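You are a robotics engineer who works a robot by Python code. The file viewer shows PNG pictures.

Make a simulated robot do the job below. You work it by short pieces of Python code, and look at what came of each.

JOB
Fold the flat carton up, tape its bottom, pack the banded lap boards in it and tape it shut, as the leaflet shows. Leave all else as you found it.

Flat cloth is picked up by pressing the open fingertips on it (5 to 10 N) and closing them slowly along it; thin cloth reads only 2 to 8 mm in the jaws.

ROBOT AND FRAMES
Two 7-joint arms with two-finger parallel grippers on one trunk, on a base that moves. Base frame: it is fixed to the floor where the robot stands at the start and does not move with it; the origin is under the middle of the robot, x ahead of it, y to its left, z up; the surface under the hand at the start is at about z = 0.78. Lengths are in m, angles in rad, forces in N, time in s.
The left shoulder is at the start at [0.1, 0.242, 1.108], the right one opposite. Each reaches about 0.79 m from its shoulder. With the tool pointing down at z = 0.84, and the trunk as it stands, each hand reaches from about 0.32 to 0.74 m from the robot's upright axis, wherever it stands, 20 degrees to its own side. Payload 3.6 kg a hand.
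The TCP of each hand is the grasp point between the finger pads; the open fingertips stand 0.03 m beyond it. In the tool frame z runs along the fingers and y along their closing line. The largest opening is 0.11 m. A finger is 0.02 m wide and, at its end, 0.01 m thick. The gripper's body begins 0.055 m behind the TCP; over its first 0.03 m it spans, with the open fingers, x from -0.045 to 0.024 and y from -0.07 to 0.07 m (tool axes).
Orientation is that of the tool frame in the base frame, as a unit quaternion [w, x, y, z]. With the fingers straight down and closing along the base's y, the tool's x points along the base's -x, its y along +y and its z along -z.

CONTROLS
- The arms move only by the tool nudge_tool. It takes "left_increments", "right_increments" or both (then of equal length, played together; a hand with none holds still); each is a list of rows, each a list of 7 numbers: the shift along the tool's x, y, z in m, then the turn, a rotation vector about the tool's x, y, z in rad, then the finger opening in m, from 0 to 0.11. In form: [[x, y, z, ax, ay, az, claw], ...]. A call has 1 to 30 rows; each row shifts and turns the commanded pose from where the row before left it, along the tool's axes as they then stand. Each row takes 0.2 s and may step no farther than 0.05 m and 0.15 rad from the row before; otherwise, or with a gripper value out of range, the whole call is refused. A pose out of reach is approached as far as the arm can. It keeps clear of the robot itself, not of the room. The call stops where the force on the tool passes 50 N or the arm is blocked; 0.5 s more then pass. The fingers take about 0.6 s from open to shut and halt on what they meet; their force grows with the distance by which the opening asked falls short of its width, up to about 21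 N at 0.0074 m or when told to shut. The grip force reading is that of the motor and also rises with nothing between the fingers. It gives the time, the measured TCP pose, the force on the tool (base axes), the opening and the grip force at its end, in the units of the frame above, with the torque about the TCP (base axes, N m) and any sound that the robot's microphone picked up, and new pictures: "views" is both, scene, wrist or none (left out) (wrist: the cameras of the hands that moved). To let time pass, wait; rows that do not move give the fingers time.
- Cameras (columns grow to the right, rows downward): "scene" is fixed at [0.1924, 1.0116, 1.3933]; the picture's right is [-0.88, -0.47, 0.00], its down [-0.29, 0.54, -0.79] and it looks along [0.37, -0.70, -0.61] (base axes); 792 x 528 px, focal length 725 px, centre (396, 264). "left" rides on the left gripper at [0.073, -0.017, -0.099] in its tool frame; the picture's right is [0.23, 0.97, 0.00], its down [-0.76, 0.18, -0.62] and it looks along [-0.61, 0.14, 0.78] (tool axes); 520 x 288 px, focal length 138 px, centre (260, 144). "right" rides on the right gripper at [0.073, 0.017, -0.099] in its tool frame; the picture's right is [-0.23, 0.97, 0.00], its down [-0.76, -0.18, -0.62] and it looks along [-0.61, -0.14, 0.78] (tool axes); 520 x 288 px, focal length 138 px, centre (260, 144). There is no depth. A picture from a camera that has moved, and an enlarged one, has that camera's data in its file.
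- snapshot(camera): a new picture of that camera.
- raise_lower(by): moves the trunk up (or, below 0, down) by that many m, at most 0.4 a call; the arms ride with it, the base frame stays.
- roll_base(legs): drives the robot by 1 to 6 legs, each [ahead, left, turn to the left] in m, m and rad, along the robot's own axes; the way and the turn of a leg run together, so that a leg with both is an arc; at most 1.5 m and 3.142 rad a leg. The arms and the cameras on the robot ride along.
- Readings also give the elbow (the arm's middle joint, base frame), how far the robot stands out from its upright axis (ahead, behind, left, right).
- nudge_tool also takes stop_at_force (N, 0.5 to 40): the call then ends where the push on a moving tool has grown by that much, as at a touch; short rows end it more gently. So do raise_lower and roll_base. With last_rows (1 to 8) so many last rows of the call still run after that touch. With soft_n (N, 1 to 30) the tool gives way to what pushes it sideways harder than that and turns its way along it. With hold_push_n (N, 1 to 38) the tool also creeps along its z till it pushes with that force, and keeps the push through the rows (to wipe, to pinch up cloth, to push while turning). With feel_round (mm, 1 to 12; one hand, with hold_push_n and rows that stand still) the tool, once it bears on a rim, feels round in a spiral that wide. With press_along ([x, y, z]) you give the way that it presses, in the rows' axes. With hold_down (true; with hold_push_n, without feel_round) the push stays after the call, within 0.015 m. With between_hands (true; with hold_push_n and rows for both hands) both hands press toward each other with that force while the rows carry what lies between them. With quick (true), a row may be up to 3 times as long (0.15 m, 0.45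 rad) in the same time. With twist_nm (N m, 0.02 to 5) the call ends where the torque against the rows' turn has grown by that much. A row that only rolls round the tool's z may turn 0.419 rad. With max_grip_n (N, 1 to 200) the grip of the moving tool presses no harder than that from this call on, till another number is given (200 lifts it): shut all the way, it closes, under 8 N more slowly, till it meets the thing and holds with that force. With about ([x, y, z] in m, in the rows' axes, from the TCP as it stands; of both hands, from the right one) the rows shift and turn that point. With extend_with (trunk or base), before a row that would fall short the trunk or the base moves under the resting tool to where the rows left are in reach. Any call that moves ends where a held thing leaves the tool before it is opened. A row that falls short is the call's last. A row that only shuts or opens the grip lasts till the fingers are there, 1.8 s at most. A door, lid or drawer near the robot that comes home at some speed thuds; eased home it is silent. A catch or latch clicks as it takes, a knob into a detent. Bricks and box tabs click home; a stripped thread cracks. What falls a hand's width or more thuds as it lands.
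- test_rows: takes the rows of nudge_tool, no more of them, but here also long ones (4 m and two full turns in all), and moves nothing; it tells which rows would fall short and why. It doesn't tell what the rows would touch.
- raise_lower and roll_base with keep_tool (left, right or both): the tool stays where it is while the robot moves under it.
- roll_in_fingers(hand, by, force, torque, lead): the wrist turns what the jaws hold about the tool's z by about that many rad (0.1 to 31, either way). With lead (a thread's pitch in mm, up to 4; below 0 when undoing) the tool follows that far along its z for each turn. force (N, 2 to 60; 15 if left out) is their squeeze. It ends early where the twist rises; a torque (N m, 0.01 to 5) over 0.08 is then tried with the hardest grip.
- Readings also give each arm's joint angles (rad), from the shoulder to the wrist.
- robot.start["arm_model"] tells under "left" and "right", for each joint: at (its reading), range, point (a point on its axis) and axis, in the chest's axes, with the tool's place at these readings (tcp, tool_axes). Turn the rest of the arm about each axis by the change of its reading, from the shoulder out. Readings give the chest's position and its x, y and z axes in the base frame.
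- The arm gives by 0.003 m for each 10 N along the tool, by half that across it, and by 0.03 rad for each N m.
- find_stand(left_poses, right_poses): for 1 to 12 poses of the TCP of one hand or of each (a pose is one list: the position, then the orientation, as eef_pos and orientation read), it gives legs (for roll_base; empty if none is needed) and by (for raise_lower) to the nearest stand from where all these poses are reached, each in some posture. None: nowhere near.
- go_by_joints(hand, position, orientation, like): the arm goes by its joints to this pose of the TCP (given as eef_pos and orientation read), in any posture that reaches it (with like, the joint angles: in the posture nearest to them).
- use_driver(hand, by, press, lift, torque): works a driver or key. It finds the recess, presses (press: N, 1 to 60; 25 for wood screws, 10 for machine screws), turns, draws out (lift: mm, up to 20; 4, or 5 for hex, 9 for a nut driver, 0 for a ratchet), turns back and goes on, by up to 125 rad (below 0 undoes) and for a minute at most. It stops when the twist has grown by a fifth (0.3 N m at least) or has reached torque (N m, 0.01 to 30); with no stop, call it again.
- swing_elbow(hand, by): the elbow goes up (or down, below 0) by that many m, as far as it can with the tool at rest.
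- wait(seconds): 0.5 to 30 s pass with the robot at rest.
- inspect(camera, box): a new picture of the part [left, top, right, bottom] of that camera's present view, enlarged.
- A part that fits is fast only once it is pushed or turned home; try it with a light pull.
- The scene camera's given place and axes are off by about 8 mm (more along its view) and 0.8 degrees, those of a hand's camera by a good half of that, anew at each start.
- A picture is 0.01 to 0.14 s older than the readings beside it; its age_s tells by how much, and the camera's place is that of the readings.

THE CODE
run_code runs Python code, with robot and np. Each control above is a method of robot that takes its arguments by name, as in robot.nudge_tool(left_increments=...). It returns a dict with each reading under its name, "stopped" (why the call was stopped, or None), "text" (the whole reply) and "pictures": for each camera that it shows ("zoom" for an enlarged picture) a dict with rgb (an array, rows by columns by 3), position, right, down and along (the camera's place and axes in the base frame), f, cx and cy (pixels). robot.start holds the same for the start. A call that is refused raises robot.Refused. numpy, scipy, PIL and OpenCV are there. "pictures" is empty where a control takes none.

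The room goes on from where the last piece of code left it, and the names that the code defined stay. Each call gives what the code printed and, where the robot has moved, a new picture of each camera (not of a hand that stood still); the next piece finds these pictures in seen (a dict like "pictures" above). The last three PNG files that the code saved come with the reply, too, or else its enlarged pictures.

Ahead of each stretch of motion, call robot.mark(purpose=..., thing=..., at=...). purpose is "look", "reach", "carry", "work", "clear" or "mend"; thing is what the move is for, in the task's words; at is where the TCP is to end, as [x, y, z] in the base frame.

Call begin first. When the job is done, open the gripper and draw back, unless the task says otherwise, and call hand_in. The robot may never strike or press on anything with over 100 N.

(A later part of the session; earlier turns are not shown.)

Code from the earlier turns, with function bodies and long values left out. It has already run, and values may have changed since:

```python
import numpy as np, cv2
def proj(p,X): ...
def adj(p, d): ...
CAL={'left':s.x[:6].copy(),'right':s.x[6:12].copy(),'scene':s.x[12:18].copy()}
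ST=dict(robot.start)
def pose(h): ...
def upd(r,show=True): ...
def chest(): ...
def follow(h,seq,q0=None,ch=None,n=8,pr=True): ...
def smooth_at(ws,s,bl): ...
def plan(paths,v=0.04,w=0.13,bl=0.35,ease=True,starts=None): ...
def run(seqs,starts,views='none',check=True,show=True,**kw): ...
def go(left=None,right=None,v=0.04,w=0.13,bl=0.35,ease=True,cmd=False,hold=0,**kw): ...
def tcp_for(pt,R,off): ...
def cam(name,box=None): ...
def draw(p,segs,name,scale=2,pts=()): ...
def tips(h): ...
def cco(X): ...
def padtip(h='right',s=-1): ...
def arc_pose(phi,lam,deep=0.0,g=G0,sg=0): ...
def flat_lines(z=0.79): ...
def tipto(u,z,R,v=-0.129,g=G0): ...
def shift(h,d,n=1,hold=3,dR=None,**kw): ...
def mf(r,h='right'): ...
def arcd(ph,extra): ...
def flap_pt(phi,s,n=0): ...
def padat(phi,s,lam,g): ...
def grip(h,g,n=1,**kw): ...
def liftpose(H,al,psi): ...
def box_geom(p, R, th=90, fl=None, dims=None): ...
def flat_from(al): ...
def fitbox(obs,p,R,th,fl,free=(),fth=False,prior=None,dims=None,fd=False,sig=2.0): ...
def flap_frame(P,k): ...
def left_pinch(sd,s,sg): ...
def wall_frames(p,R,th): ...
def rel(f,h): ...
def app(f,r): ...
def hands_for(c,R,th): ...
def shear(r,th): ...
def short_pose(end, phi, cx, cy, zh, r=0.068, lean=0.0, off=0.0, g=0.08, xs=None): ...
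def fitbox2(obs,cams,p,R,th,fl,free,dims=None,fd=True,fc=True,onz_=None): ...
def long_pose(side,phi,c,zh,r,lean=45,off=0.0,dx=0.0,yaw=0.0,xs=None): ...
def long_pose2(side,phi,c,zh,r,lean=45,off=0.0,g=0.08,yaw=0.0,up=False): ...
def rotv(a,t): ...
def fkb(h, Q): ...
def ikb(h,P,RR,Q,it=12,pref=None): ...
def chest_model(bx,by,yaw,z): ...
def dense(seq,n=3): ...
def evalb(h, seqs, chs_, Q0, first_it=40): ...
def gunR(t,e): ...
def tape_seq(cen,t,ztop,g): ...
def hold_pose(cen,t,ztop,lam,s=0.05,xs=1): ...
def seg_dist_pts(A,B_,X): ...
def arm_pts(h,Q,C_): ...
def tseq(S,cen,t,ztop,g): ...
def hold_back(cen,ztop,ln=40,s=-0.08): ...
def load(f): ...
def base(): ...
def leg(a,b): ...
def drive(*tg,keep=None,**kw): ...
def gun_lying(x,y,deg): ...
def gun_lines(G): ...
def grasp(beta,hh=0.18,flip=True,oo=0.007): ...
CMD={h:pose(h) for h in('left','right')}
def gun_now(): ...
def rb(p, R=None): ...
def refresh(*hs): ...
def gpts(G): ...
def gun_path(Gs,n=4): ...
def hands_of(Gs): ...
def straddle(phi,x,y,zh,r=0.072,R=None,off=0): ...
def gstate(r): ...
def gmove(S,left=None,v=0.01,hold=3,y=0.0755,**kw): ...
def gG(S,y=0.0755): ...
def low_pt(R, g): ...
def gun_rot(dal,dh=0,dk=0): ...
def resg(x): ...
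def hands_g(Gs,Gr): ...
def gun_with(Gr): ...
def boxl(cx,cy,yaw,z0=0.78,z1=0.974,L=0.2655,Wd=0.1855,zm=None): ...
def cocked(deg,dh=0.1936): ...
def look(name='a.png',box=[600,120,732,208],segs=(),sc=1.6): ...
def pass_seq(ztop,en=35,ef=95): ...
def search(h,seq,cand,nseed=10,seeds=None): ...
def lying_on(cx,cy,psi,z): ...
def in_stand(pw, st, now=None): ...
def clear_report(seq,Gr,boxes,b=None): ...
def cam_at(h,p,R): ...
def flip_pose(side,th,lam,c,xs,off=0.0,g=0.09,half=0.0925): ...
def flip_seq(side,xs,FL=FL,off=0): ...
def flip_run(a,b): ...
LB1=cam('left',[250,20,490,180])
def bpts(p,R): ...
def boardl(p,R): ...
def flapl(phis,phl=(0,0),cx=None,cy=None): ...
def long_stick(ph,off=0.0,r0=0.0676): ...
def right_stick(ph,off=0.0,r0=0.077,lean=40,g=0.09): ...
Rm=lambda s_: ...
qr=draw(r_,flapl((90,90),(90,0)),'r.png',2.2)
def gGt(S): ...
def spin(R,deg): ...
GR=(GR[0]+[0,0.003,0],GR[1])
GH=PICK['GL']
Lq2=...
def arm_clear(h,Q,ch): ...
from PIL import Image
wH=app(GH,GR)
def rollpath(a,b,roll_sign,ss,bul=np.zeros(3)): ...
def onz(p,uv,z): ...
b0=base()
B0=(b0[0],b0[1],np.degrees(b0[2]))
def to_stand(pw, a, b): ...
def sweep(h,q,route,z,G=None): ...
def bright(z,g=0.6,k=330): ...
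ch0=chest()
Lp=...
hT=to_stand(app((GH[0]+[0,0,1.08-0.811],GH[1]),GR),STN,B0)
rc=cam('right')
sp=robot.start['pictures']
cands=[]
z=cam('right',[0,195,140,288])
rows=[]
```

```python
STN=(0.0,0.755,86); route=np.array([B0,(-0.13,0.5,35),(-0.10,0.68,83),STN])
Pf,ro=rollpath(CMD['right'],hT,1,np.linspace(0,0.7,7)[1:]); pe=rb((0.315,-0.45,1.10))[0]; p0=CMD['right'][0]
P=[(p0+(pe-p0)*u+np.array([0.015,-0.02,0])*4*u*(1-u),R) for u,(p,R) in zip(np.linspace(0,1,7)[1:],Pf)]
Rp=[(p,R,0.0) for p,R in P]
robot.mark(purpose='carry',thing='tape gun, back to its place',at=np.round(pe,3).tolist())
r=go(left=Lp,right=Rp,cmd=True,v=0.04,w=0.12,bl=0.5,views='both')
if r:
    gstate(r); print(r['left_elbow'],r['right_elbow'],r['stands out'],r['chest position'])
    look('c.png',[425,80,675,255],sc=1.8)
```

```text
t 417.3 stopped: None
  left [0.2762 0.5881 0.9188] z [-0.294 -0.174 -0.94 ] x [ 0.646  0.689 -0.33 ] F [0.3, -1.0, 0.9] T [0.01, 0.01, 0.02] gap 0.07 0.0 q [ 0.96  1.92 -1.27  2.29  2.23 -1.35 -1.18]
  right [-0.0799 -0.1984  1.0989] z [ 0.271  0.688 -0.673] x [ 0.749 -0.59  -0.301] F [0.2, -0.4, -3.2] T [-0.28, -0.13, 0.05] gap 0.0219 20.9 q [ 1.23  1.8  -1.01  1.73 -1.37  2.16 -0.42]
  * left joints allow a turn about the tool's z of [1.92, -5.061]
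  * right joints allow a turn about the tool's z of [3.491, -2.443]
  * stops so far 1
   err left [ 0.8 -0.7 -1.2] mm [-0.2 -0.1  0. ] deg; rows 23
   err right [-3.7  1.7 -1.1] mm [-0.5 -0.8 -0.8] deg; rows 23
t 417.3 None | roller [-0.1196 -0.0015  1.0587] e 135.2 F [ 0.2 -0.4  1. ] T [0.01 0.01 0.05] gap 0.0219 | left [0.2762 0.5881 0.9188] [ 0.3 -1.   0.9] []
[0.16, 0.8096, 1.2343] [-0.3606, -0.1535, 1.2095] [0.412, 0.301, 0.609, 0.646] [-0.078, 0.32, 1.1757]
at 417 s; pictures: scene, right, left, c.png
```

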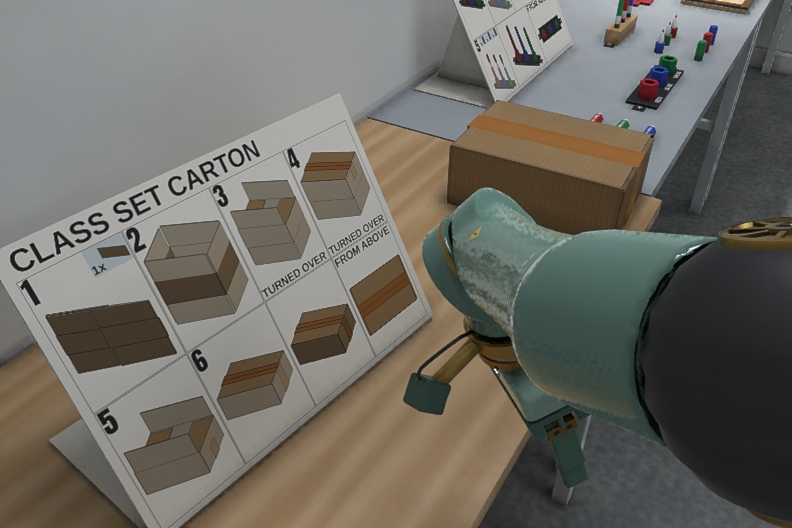

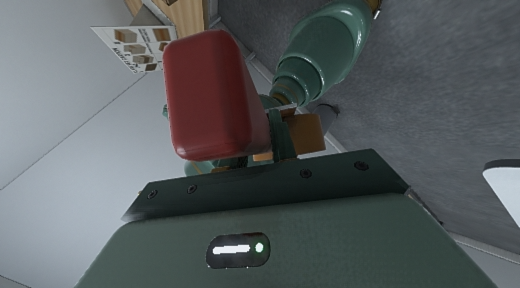

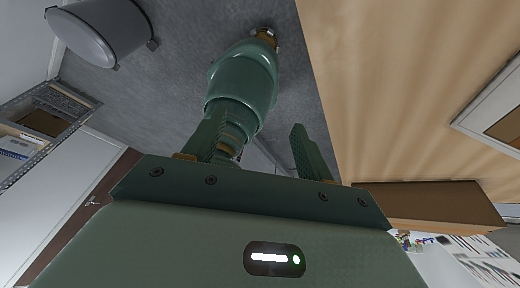

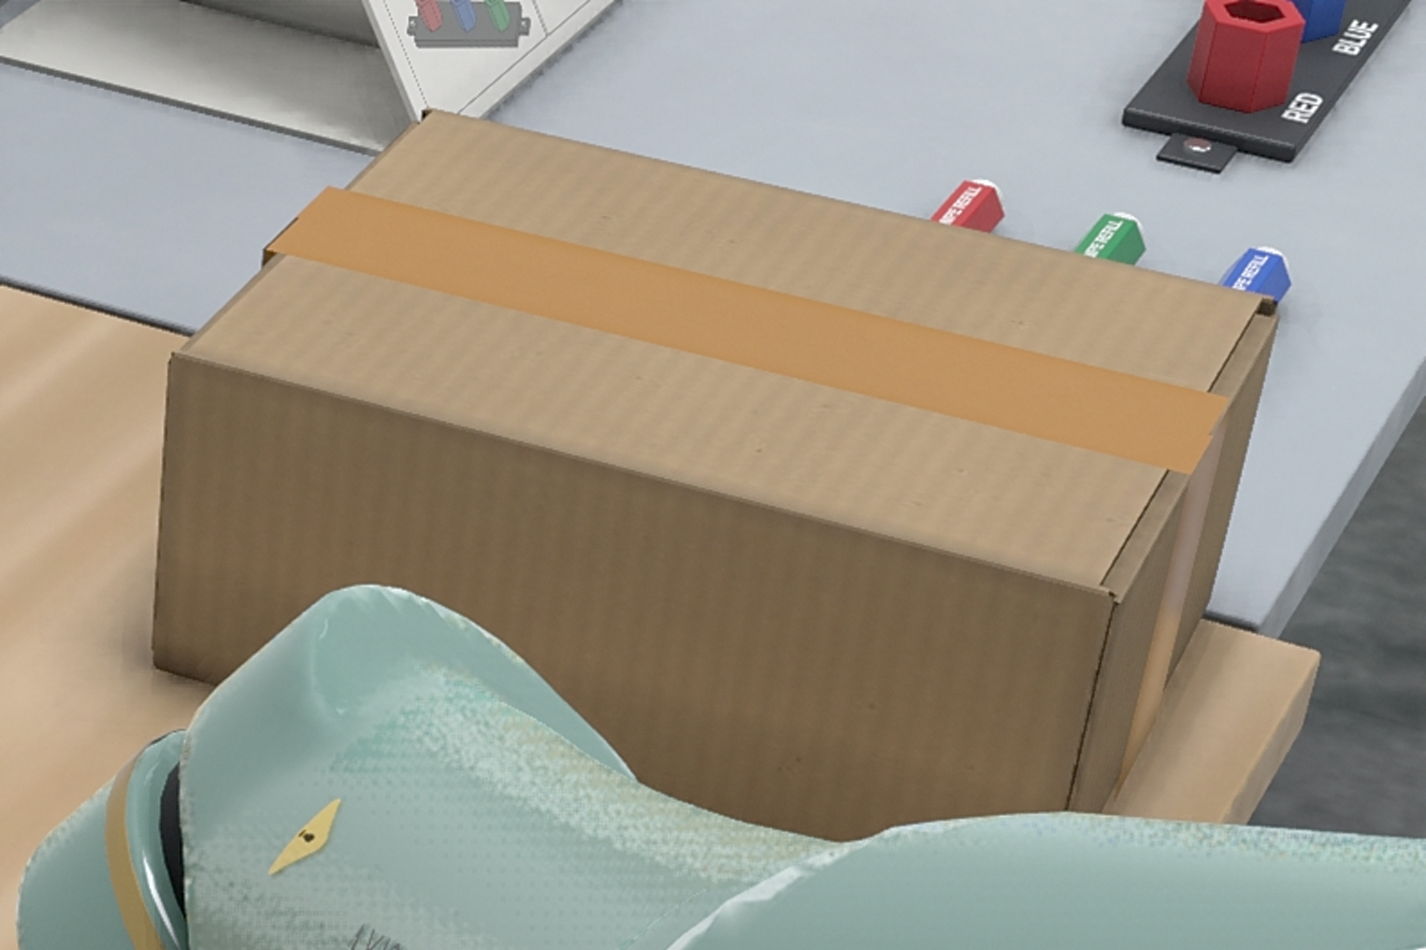

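```python
lc=cam('left')
for nm,uv in(('pedal',(152,46)),('bin foot',(150,25)),('lid near',(118,62)),('lid far',(45,10)),('shelf foot',(100,104)),('shelf foot2',(55,78))):
    print(nm,[onz(lc,uv,z).round(2).tolist() for z in(0,0.3,0.5,0.7)])
print(sweep('left',np.array(ST['left_joint angles']),route,1.23),sweep('right',np.array(ST['right_joint angles']),route,1.23))
z=cam('left',[0,0,200,200]); draw(bright(z,0.7,290),[],'a.png',2.4)
```

```text
pedal [[-0.7, 0.8, 0.0], [-0.39, 0.76, 0.3], [-0.18, 0.73, 0.5], [0.03, 0.71, 0.7]]
bin foot [[-0.57, 0.87, -0.0], [-0.3, 0.81, 0.3], [-0.11, 0.77, 0.5], [0.07, 0.73, 0.7]]
lid near [[-1.12, 0.91, 0.0], [-0.68, 0.83, 0.3], [-0.38, 0.78, 0.5], [-0.09, 0.74, 0.7]]
lid far [[-1.16, 1.3, 0.0], [-0.71, 1.11, 0.3], [-0.4, 0.98, 0.5], [-0.1, 0.85, 0.7]]
shelf foot [[-2.07, 0.86, 0.0], [-1.34, 0.8, 0.3], [-0.85, 0.76, 0.5], [-0.37, 0.72, 0.7]]
shelf foot2 [[-2.05, 1.22, 0.0], [-1.33, 1.05, 0.3], [-0.85, 0.94, 0.5], [-0.36, 0.83, 0.7]]
(np.float64(0.318), np.float64(1.047), np.float64(9.0), np.float64(0.0)) (np.float64(0.198), np.float64(1.021), np.float64(9.0), np.float64(0.0))
at 417 s; pictures: a.png
```

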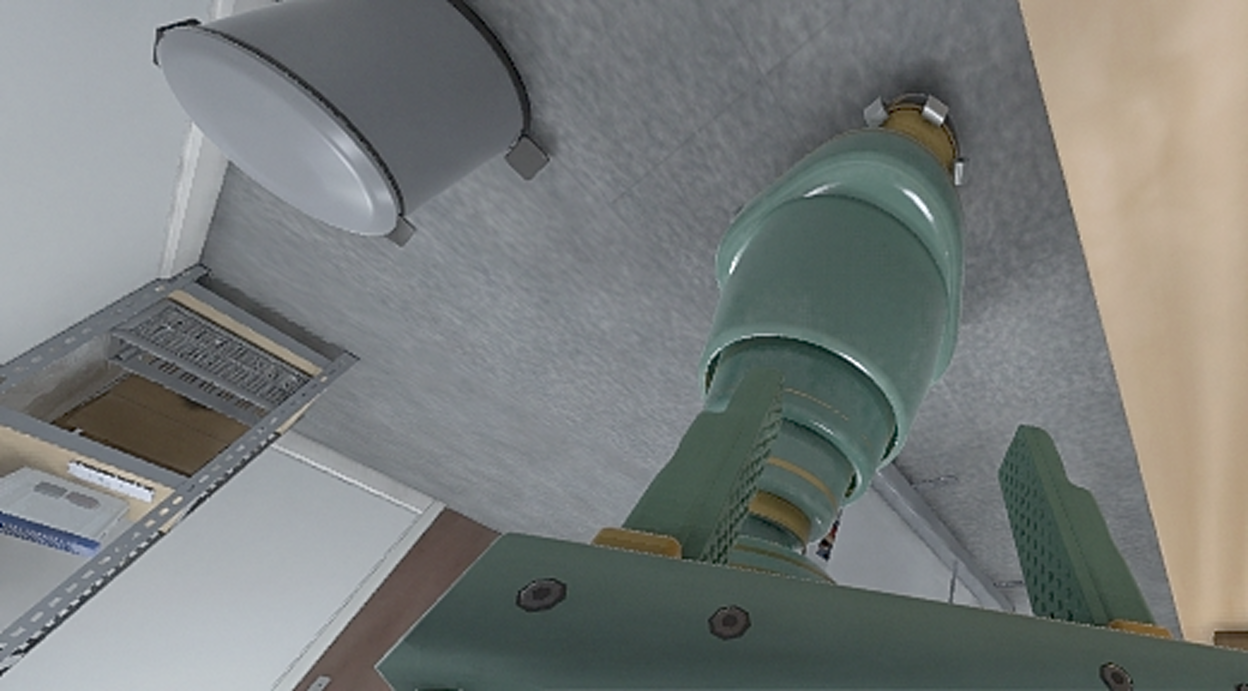

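```python
wA=wH[0]+[0,0,0.0]
robot.mark(purpose='carry',thing='tape gun, back to its place',at=np.round(wH[0],3).tolist())
r=upd(robot.raise_lower(by=0.055))
for h in('left','right'): CMD[h]=pose(h)
print(r['chest position'],r['stands out'])
r=drive((-0.13,0.5,35),(-0.10,0.68,83),STN)
print(r['stopped'],r['stands out'],r['left_elbow'],r['right_elbow']); gstate(r)
```

```text
t 418.6 stopped: None
  left [0.2763 0.5894 0.9711] z [-0.296 -0.171 -0.94 ] x [ 0.644  0.691 -0.328] F [0.5, 0.0, 0.3] T [-0.02, -0.01, 0.0] gap 0.07 0.1 q [ 0.5   1.94 -0.93  2.24  2.27 -1.2  -1.27]
  right [-0.0788 -0.198   1.152 ] z [ 0.263  0.696 -0.668] x [ 0.752 -0.582 -0.31 ] F [0.7, -0.4, -3.9] T [-0.32, -0.12, 0.0] gap 0.0219 21.2 q [ 0.64  1.85 -0.62  1.68 -1.21  2.04 -0.46]
  * stops so far 1
[-0.0922, 0.3275, 1.2293] [0.414, 0.301, 0.609, 0.647]
t 425.5 stopped: None
  left [-0.3847  1.0211  0.9736] z [ 0.278 -0.197 -0.94 ] x [-0.898  0.295 -0.328] F [0.3, -0.6, -0.4] T [-0.03, 0.02, 0.0] gap 0.07 0.1 q [ 0.5   1.94 -0.93  2.25  2.27 -1.21 -1.27]
  right [0.4805 1.0287 1.1531] z [-0.743 -0.05  -0.668] x [ 0.215  0.927 -0.308] F [-1.4, 0.1, -4.5] T [0.23, -0.15, 0.02] gap 0.0219 21.3 q [ 0.65  1.85 -0.62  1.68 -1.21  2.05 -0.46]
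  * stops so far 1
base [0.004 0.758] 85.5
None [0.412, 0.326, 0.61, 0.646] [-0.5318, 0.8416, 1.3208] [0.5522, 0.7552, 1.2997]
t 425.5 None | roller [0.3187 0.9091 1.1147] e 158.1 F [-1.4  0.1 -0.3] T [-0.02  0.06  0.02] gap 0.0219 | left [-0.3847  1.0211  0.9736] [ 0.3 -0.6 -0.4] []
at 426 s; pictures: scene, right, left
```

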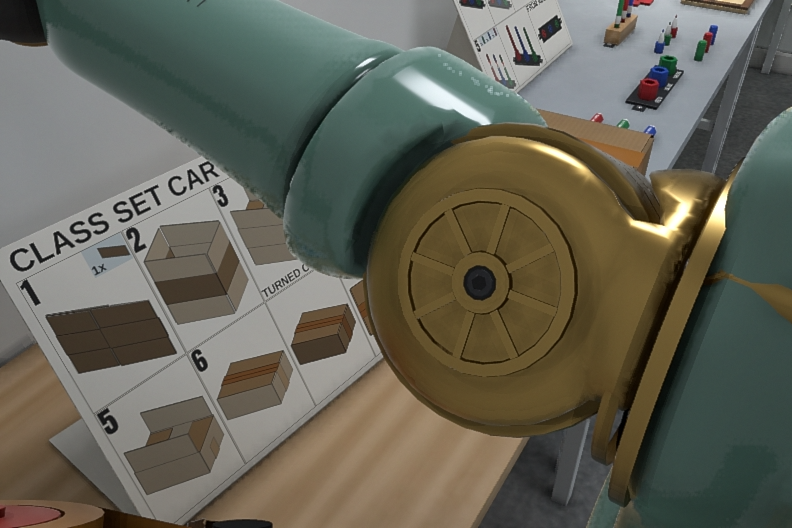

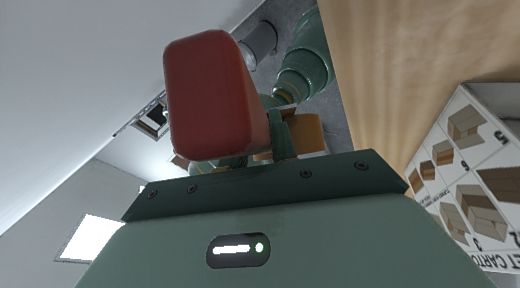

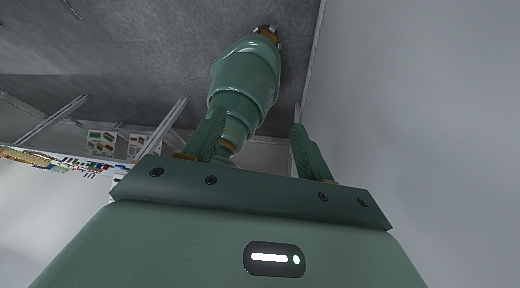

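```python
l0=adj(sp['left'],CAL['left'])
im=draw(l0,gun_lines(GH),'tmp.png',5)['rgb']; Image.fromarray(im[550:1250,1700:2600]).save('a.png')
print(onz(l0,(382,203),0.78),onz(l0,(382,203),0.80),onz(l0,(519,135),0.78),onz(l0,(390,212),0.78),onz(l0,(519,143),0.78))
chB=chest(); hc=pose('right'); hA=(wH[0]+[0,0,0.075],wH[1])
P2,ro=rollpath(hc,hA,1,np.linspace(0,1,6)[1:]); print(ro)
# finish the roll early, high up
rs=[rollpath(hc,hA,1,[min(1,s*1.5)])[0][0][1] for s in np.linspace(0,1,6)[1:]]
xy=[min(1,s*1.25) for s in np.linspace(0,1,6)[1:]]
P2=[(np.r_[hc[0][:2]+(hA[0][:2]-hc[0][:2])*u,p[2]],R) for (p,_),R,u in zip(P2,rs,xy)]
Q2=np.array(follow('right',P2+[wH])); print(arm_clear('right',Q2,chB))
for p,R in P2+[wH]:
    Rg=R@GR[1].T; X=gpts((p-Rg@GR[0],Rg)); c=cam_at('right',p,R)['position']
    print(p.round(3),'gun-leaf %.3f zmin %.3f'%(np.linalg.norm(X[:,None]-Lq2[None],axis=2).min(),X[:,2].min()),'cam',c.round(3))
rc=cam('right'); draw(rc,[[[0.49,0.373,0.78],[0.577,0.78,0.78],[0.675,0.765,1.08],[0.59,0.385,1.08],[0.49,0.373,0.78]]]+gun_lines(gun_now()),'b.png',2.4)
```

```text
[0.748  1.0337 0.78  ] [0.7189 0.9917 0.8   ] [0.3509 1.1209 0.78  ] [0.8119 1.136  0.78  ] [0.371  1.1595 0.78  ]
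62.820945347003246
   [ 0.59  1.88 -0.79  1.64 -1.16  1.96 -0.3 ] err 0.000 elbow [0.552 0.755 1.303]
   [ 0.52  1.86 -0.91  1.57 -1.14  1.89 -0.12] err 0.000 elbow [0.554 0.761 1.295]
   [ 0.43  1.79 -0.98  1.45 -1.14  1.85  0.06] err 0.000 elbow [0.559 0.772 1.275]
   [ 0.38  1.69 -1.05  1.29 -1.16  1.84  0.03] err 0.000 elbow [0.563 0.781 1.242]
   [ 0.36  1.55 -1.06  1.16 -1.2   1.81  0.01] err 0.000 elbow [0.562 0.792 1.199]
   [ 0.39  1.31 -1.08  0.88 -1.31  1.84 -0.09] err 0.000 elbow [0.548 0.814 1.129]
(np.float64(0.11513677037745143), np.float64(1.0182617883245024), np.float64(0.7115500684469249), np.float64(1.129449007086898))
[0.503 1.006 1.1  ] gun-leaf 0.221 zmin 1.019 cam [0.615 1.057 1.119]
[0.526 0.983 1.046] gun-leaf 0.200 zmin 0.990 cam [0.646 1.014 1.058]
[0.549 0.961 0.993] gun-leaf 0.172 zmin 0.959 cam [0.672 0.968 1.004]
[0.572 0.938 0.94 ] gun-leaf 0.132 zmin 0.912 cam [0.695 0.938 0.952]
[0.572 0.938 0.886] gun-leaf 0.119 zmin 0.859 cam [0.695 0.938 0.898]
[0.572 0.938 0.811] gun-leaf 0.102 zmin 0.784 cam [0.695 0.938 0.823]
at 426 s; pictures: a.png, b.png
```

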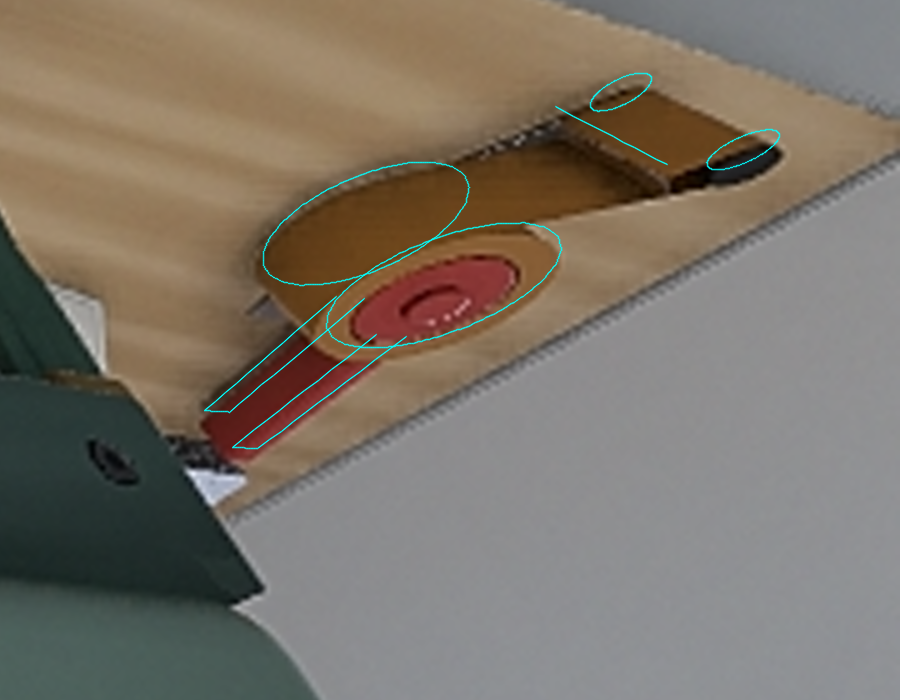

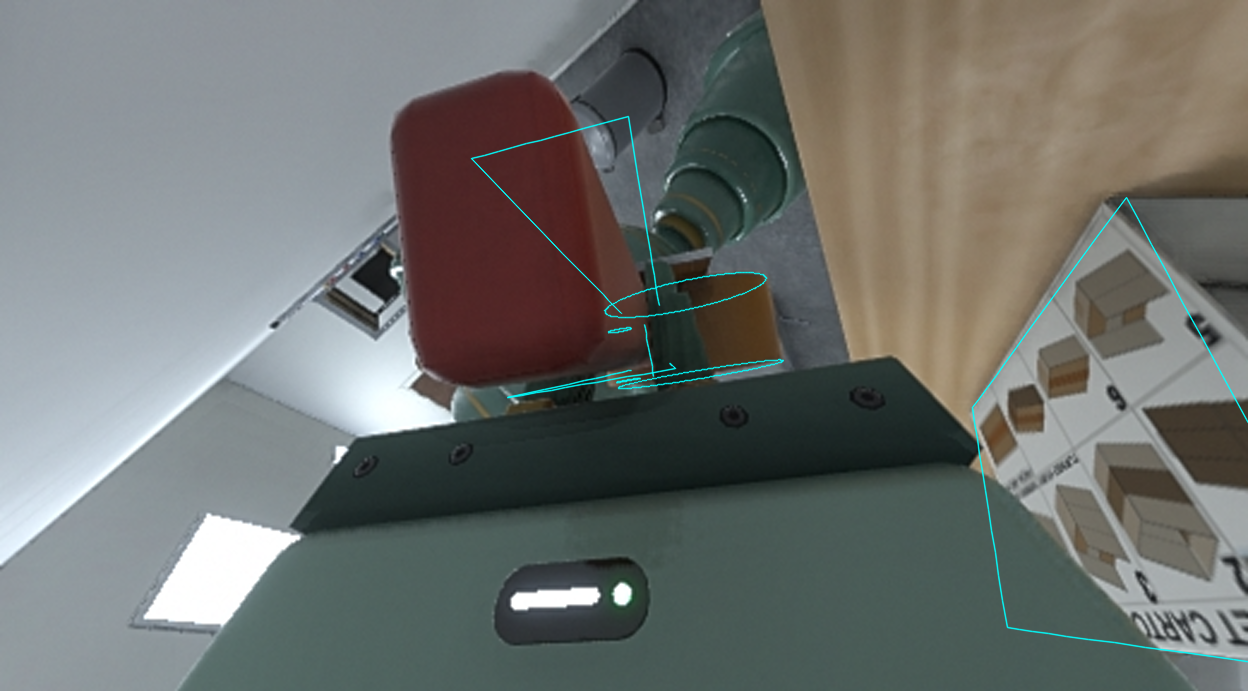

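```python
for k in('SB','LB1','LB2','PARK','OUT'):
    v=globals()[k]; print(k,{kk:(np.round(vv,3).tolist() if kk!='rgb' and isinstance(vv,(np.ndarray,list,float)) and np.size(vv)<12 else type(vv).__name__) for kk,vv in v.items()} if isinstance(v,dict) else v)
c=[]
for k,v in list(globals().items()):
    if isinstance(v,dict) and 'rgb' in v and 'position' in v and 'along' in v:
        X=np.array([[0.73,0.98,0.79]])
        if (X[0]-v['position'])@v['along']>0.03:
            uv=proj(v,X)[0]; H,W=v['rgb'].shape[:2]
            if 0<uv[0]<W and 0<uv[1]<H: c.append(k); print(k,uv.round(0),np.round(v['position'],2),(W,H))
```

```text
SB {'position': [0.194, 1.01, 1.391], 'right': [-0.877, -0.481, 0.006], 'down': [-0.292, 0.521, -0.802], 'along': [0.383, -0.705, -0.597], 'f': 1563.2, 'cx': 64.1, 'cy': 482.7, 'age_s': 0.073, 'rgb': 'ndarray'}
LB1 {'position': [0.592, 0.983, 1.056], 'right': [0.975, 0.223, -0.001], 'down': [0.173, -0.755, 0.632], 'along': [0.14, -0.617, -0.775], 'f': 249.3, 'cx': 62.0, 'cy': 223.2, 'age_s': 0.028, 'rgb': 'ndarray'}
LB2 {'position': [0.743, 0.983, 1.003], 'right': [0.975, 0.22, -0.001], 'down': [0.172, -0.757, 0.63], 'along': [0.138, -0.615, -0.776], 'f': 234.7, 'cx': 251.5, 'cy': 244.0, 'age_s': 0.033, 'rgb': 'ndarray'}
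PARK {'pose': 'tuple', 'GR': 'tuple', 'G': 'tuple', 'base': [0.001, 0.15, 0.177], 'q': [1.101, 0.431, -0.726, 0.599, -1.857, 1.405, 1.246], 'chest': [0.058, 0.16, 1.172]}
OUT {50: 'tuple', 35: 'tuple', 'far': 'tuple', 'near': 'tuple'}
z5 [102. 240.] [0.29 0.38 1.09] (520, 288)
zr [506. 415.] [ 0.05 -0.02  1.05] (1040, 576)
z5c [106. 233.] [0.29 0.38 1.09] (520, 288)
g3 [649. 366.] [0.11 0.86 1.23] (1040, 576)
gg [246. 219.] [0.11 0.86 1.23] (520, 288)
g4 [762. 369.] [0.11 0.86 1.23] (1040, 576)
g6 [390. 378.] [0.07 0.88 1.23] (1040, 576)
gl [357. 236.] [0.07 0.88 1.23] (1040, 576)
now [649. 217.] [ 0.68 -0.02  1.24] (1040, 576)
pa [295. 108.] [ 0.25 -0.02  1.24] (520, 288)
l [443. 191.] [0.29 0.   1.06] (520, 288)
LB1 [209.  68.] [0.59 0.98 1.06] (520, 288)
q1 [459. 150.] [0.59 0.98 1.06] (1144, 634)
LB2 [233.  54.] [0.74 0.98 1.  ] (520, 288)
q2 [512. 118.] [0.74 0.98 1.  ] (1144, 634)
qr [544. 330.] [ 0.45 -0.23  1.01] (1144, 634)
l0 [376. 202.] [0.29 0.38 1.09] (520, 288)
at 426 s; pictures: none, as the robot has not moved
```

```python
draw(LB1,gun_lines(GH),'a.png',2,pts=[np.array([0.695,0.938,0.78])])
draw(globals()['now'],gun_lines(GH),'b.png',1.2,pts=[np.array([0.695,0.938,0.78])])
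draw(qr,gun_lines(GH),'c.png',1.1,pts=[np.array([0.695,0.938,0.78])])
```

```text
at 426 s; pictures: a.png, b.png, c.png
```

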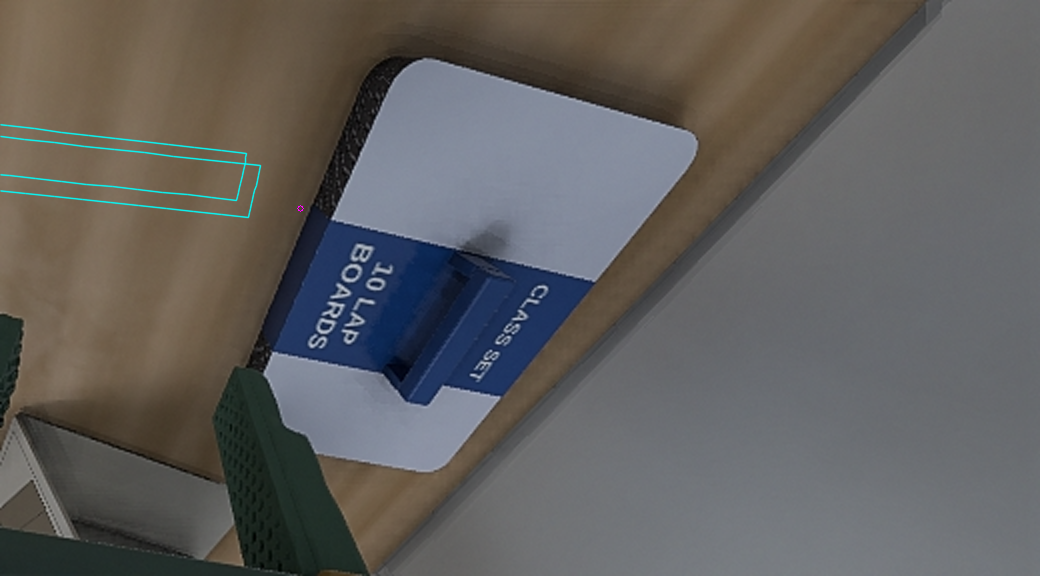

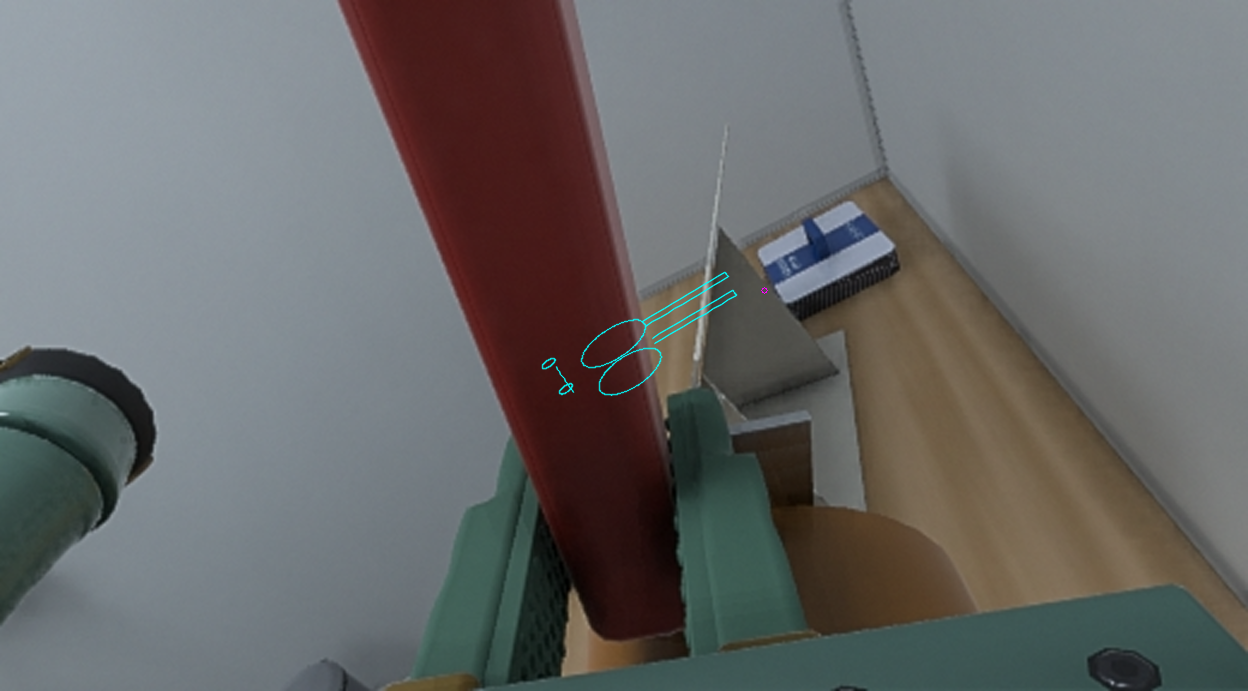

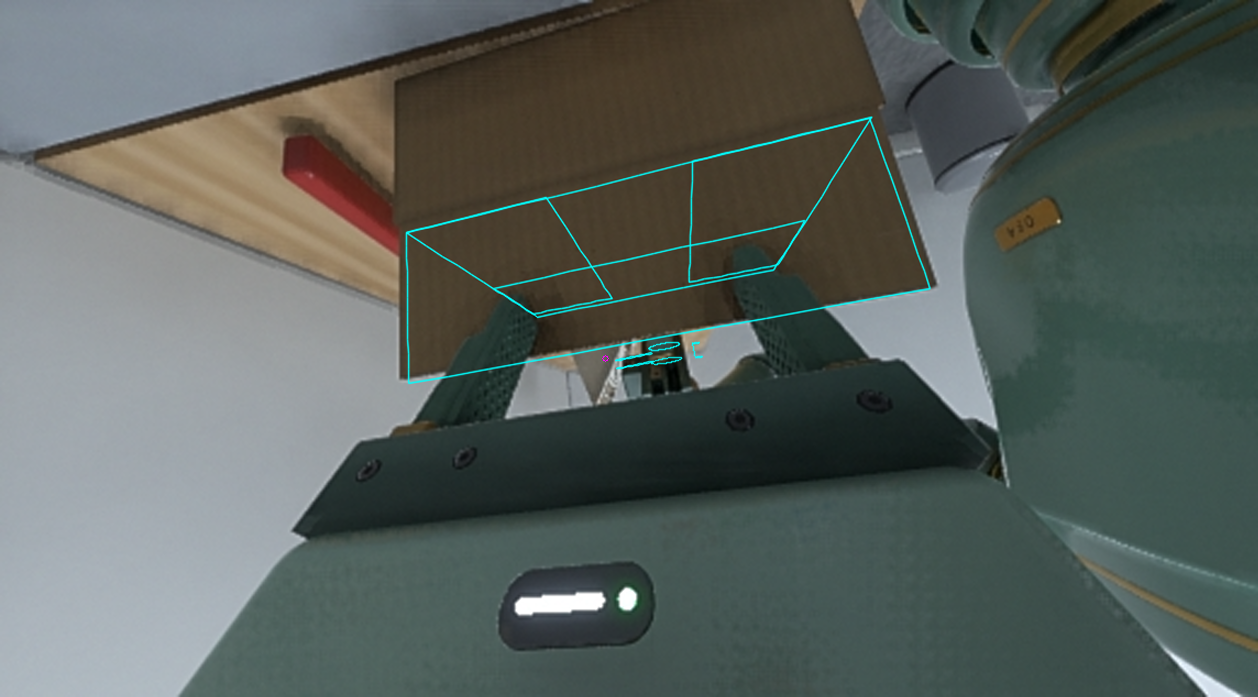

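```python
hA=(wH[0]+[0,0,0.035],wH[1])
Rp=[(p,R,0.0) for p,R in P2[:-1]]+[(hA[0],hA[1],0.0)]
robot.mark(purpose='carry',thing='tape gun, back to its place',at=np.round(wH[0],3).tolist())
r=go(right=Rp,v=0.028,w=0.12,bl=0.5,views='both')
if r:
    gstate(r); print(r['right_elbow'],r['chest position'],arm_clear('right',np.array([r['right_joint angles']]),chest()))
    G=gun_now(); print(G)
```

```text
t 428.9 stopped: None
  left [-0.3846  1.0213  0.9737] z [ 0.278 -0.197 -0.94 ] x [-0.898  0.295 -0.328] F [-1.0, 0.7, -0.3] T [0.03, 0.0, -0.01] gap 0.07 0.0 q [ 0.5   1.94 -0.93  2.25  2.27 -1.21 -1.27]
  right [0.5703 0.9381 0.8452] z [-0.733 -0.108 -0.672] x [ 0.665  0.092 -0.741] F [1.1, -0.3, -4.1] T [0.12, -0.35, -0.03] gap 0.0219 21.3 q [ 0.33  1.43 -1.02  1.04 -1.26  1.81 -0.02]
  * right joints allow a turn about the tool's z of [2.967, -2.967]
  * stops so far 1
   err right [-1.5  0.  -1. ] mm [-0.3 -0.2  0.2] deg; rows 15
t 428.9 None | roller [0.3655 0.9411 0.8422] e 179.8 F [ 1.1 -0.3  0.1] T [-0.   -0.01 -0.03] gap 0.0219 | left [-0.3846  1.0213  0.9737] [-1.   0.7 -0.3] []
[0.5589, 0.8019, 1.1624] [0.0079, 0.7953, 1.2292] (np.float64(0.1126612168264756), np.float64(0.9580511209671951), np.float64(0.7093891223200331), np.float64(1.1623350889287787))
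(array([0.3655, 0.9411, 0.8422]), array([[ 0.1314,  0.9913, -0.0037],
       [-0.9913,  0.1314,  0.0047],
       [ 0.0051,  0.0031,  1.    ]]))
at 429 s; pictures: scene, right
```

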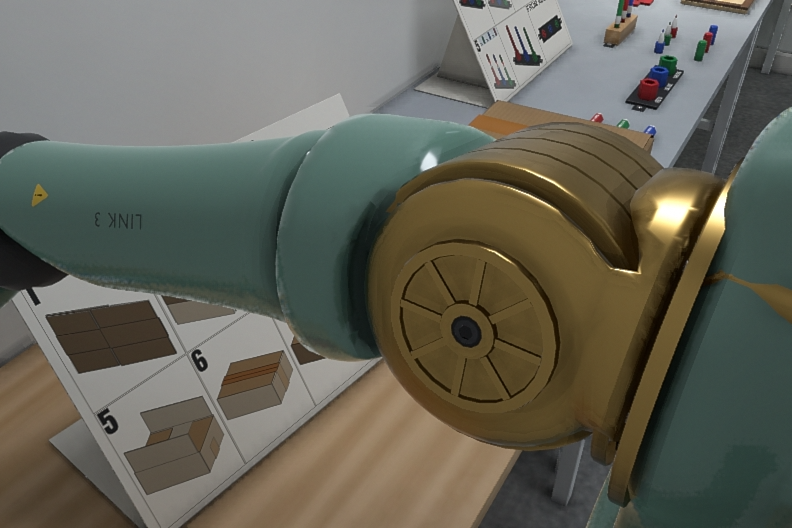

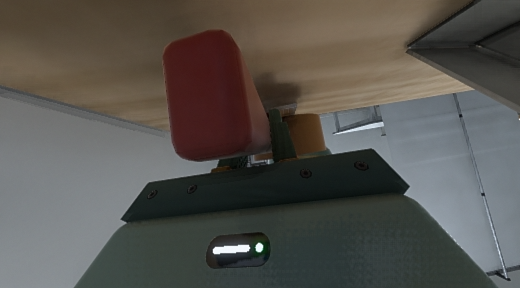

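```python
p,R=pose('right')
r=go(right=[(np.array([p[0],p[1],0.8075]),R,0.0)],v=0.005,ease=False,stop_at_force=3,views='both')
if r:
    gstate(r); print(r['right_elbow'],arm_clear('right',np.array([r['right_joint angles']]),chest()))
    z=cam('right',[220,70,360,170]); draw(bright(z,0.7,290),[],'a.png',2.2)
```

```text
t 431.2 stopped: stopped in row 8 (right hand): the force on the tool changed by as much as was asked; the commanded pose now lies on the row's line, as far along as the tool got
  left [-0.3848  1.0211  0.9735] z [ 0.278 -0.197 -0.94 ] x [-0.898  0.295 -0.328] F [0.4, 0.0, -0.3] T [-0.01, -0.01, 0.01] gap 0.07 0.0 q [ 0.5   1.94 -0.93  2.25  2.27 -1.21 -1.27]
  right [0.5718 0.9386 0.8105] z [-0.734 -0.105 -0.671] x [ 0.664  0.093 -0.742] F [0.6, -0.8, -1.3] T [0.13, -0.24, 0.02] gap 0.0219 20.9 q [ 0.37  1.3  -1.03  0.87 -1.34  1.86 -0.09]
  * right joints allow a turn about the tool's z of [2.967, -2.793]
  * stops so far 1
  * stopped in row 8 (right hand) the force on the tool changed by as much as was asked; the commanded pose now lies on the row's line, as far along as the tool got
   err right [1.5 0.5 3. ] mm [ 0.2  0.1 -0.1] deg; rows 8
t 431.2 stopped in row 8 (right hand): the force on the tool changed by as much as was asked; the commanded pose now lies on the row's line, as far along as the tool got | roller [0.367  0.942  0.8079] e 179.9 F [ 0.6 -0.8  2.9] T [0.01 0.1  0.02] gap 0.0219 | left [-0.3848  1.0211  0.9735] [ 0.4  0.  -0.3] []
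[0.5432, 0.8162, 1.1279] (np.float64(0.11499379494824162), np.float64(0.9580042120663401), np.float64(0.7120081753491565), np.float64(1.1266333457251072))
at 431 s; pictures: scene, right, a.png
```

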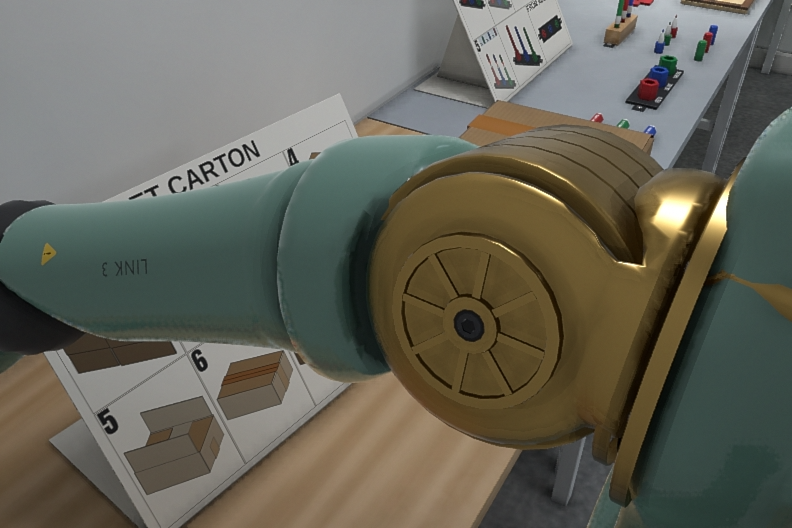

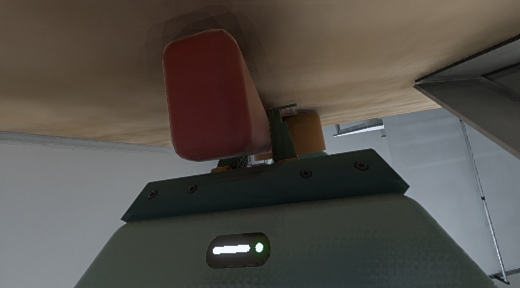

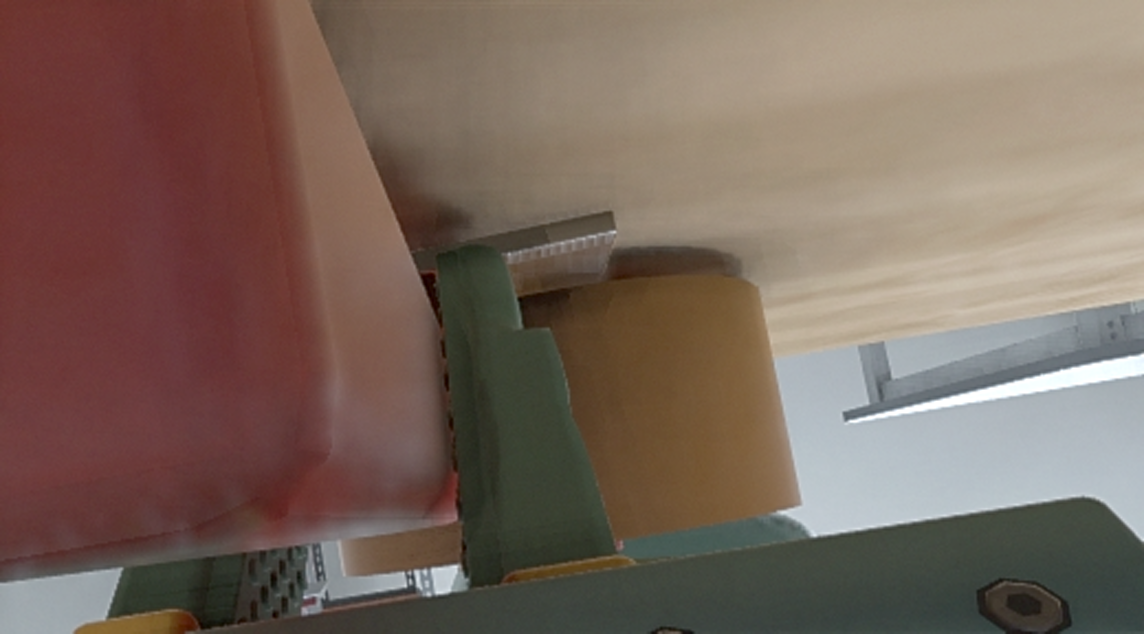

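```python
p,R=pose('right'); pe=p+np.array([0.0,0.015,0.17])
robot.mark(purpose='clear',thing='tape gun',at=np.round(pe,3).tolist())
r=grip('right',0.048,2)
CMD['right']=pose('right')
r=go(right=[(p+[0.004,0,0.06],R,0.052),(pe,R,0.08)],v=0.025,views='both')
rc=cam('right'); draw(bright(rc,0.8,280),gun_lines(GH),'a.png',2.6)
```

```text
t 432.6 stopped: None
  left [-0.3848  1.0212  0.9736] z [ 0.278 -0.197 -0.94 ] x [-0.898  0.295 -0.328] F [-0.7, 0.3, -1.0] T [0.02, 0.03, 0.01] gap 0.07 0.1 q [ 0.5   1.94 -0.93  2.25  2.27 -1.21 -1.27]
  right [0.5714 0.9381 0.8109] z [-0.734 -0.105 -0.671] x [ 0.664  0.093 -0.742] F [-0.3, 0.5, -0.8] T [-0.02, 0.01, 0.02] gap 0.048 0.1 q [ 0.37  1.3  -1.03  0.88 -1.34  1.85 -0.09]
  * left_mean force [0.1, -0.1, 0.02]
  * right_mean force [-0.12, -0.06, -0.2]
  * right joints allow a turn about the tool's z of [2.967, -2.793]
  * stops so far 1
t 435.1 stopped: None
  left [-0.3848  1.0212  0.9736] z [ 0.278 -0.197 -0.94 ] x [-0.898  0.295 -0.328] F [-0.1, 0.4, 1.3] T [0.0, 0.0, -0.02] gap 0.07 0.1 q [ 0.5   1.94 -0.93  2.25  2.27 -1.21 -1.27]
  right [0.5711 0.9549 0.9796] z [-0.735 -0.105 -0.67 ] x [ 0.664  0.089 -0.742] F [0.4, 0.3, 1.0] T [0.01, 0.01, 0.02] gap 0.0798 0.1 q [ 0.36  1.75 -0.94  1.33 -1.19  1.92  0.08]
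  * right joints allow a turn about the tool's z of [2.967, -2.967]
  * stops so far 1
   err right [-0.7  1.3 -0.9] mm [-0.2 -0.  -0.2] deg; rows 9
at 435 s; pictures: scene, right, a.png
```

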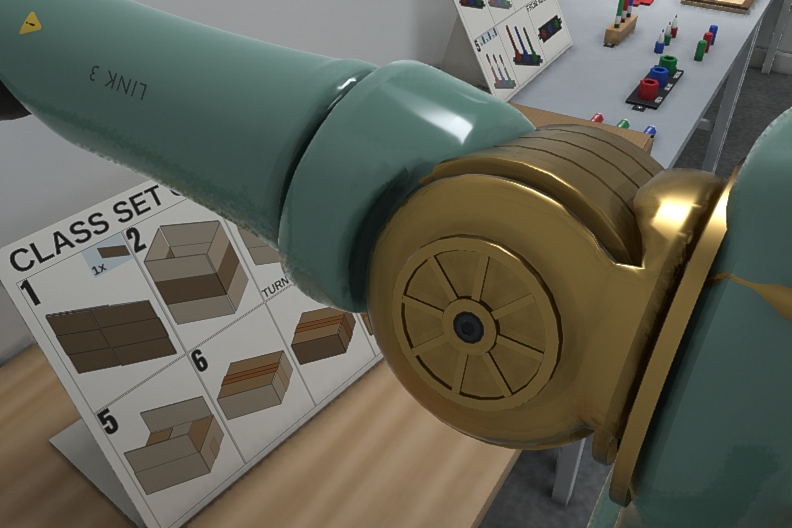

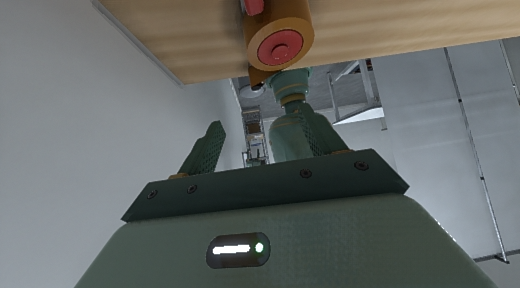

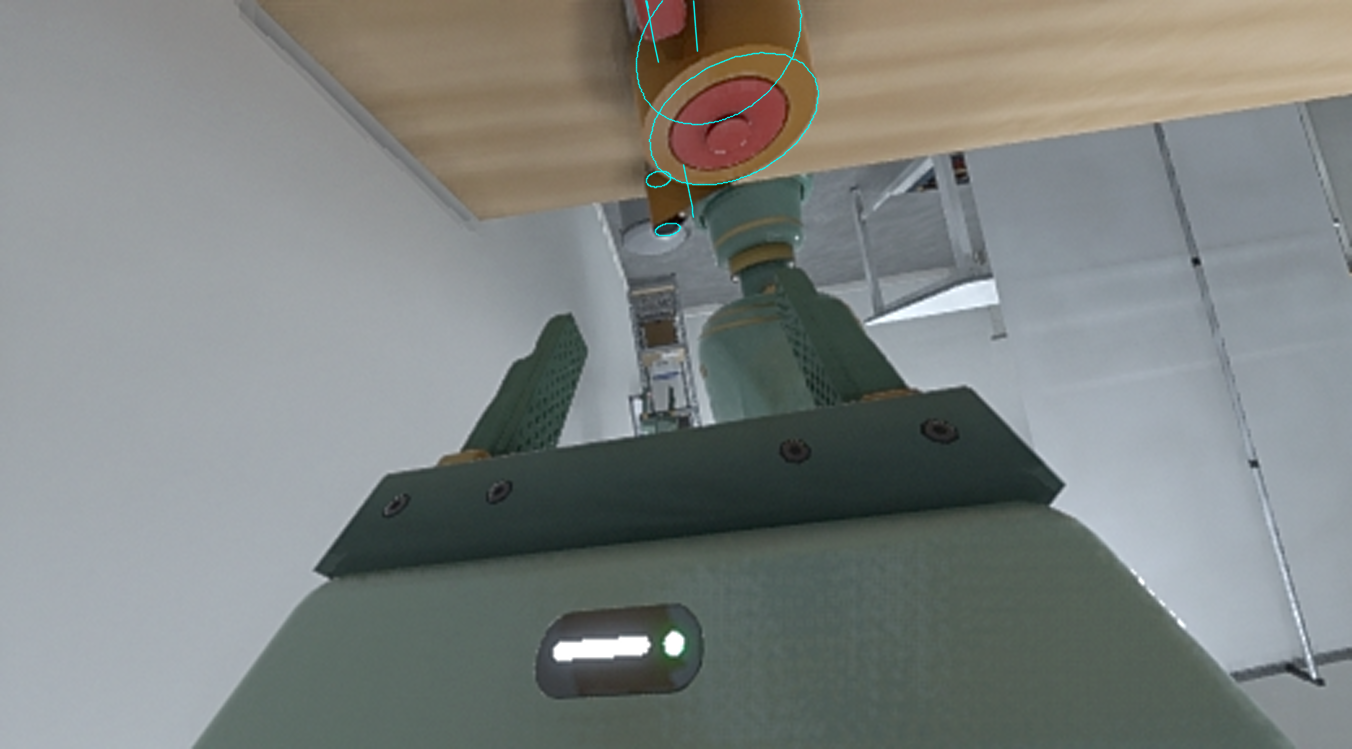

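```python
r=upd(robot.wait(seconds=1.0),False)
s1=robot.snapshot(camera='scene')['pictures']['scene']['rgb']; s0=robot.start['pictures']['scene']['rgb']
d=np.abs(cv2.GaussianBlur(s1,(3,3),0).astype(int)-cv2.GaussianBlur(s0,(3,3),0).astype(int)).max(2)
Image.fromarray(np.vstack([np.hstack([s0,s1]),np.hstack([np.repeat(np.clip(d*4,0,255).astype(np.uint8)[...,None],3,2),((s0.astype(int)+s1)//2).astype(np.uint8)])])).save('a.png')
print(r['left_finger_gap'],r['right_finger_gap'],r.get('left_mean force'),r.get('right_mean force'))
```

```text
0.07 0.0798 [-0.03, 0.13, -0.26] [0.08, -0.05, -0.12]
at 436 s; pictures: scene, a.png
```

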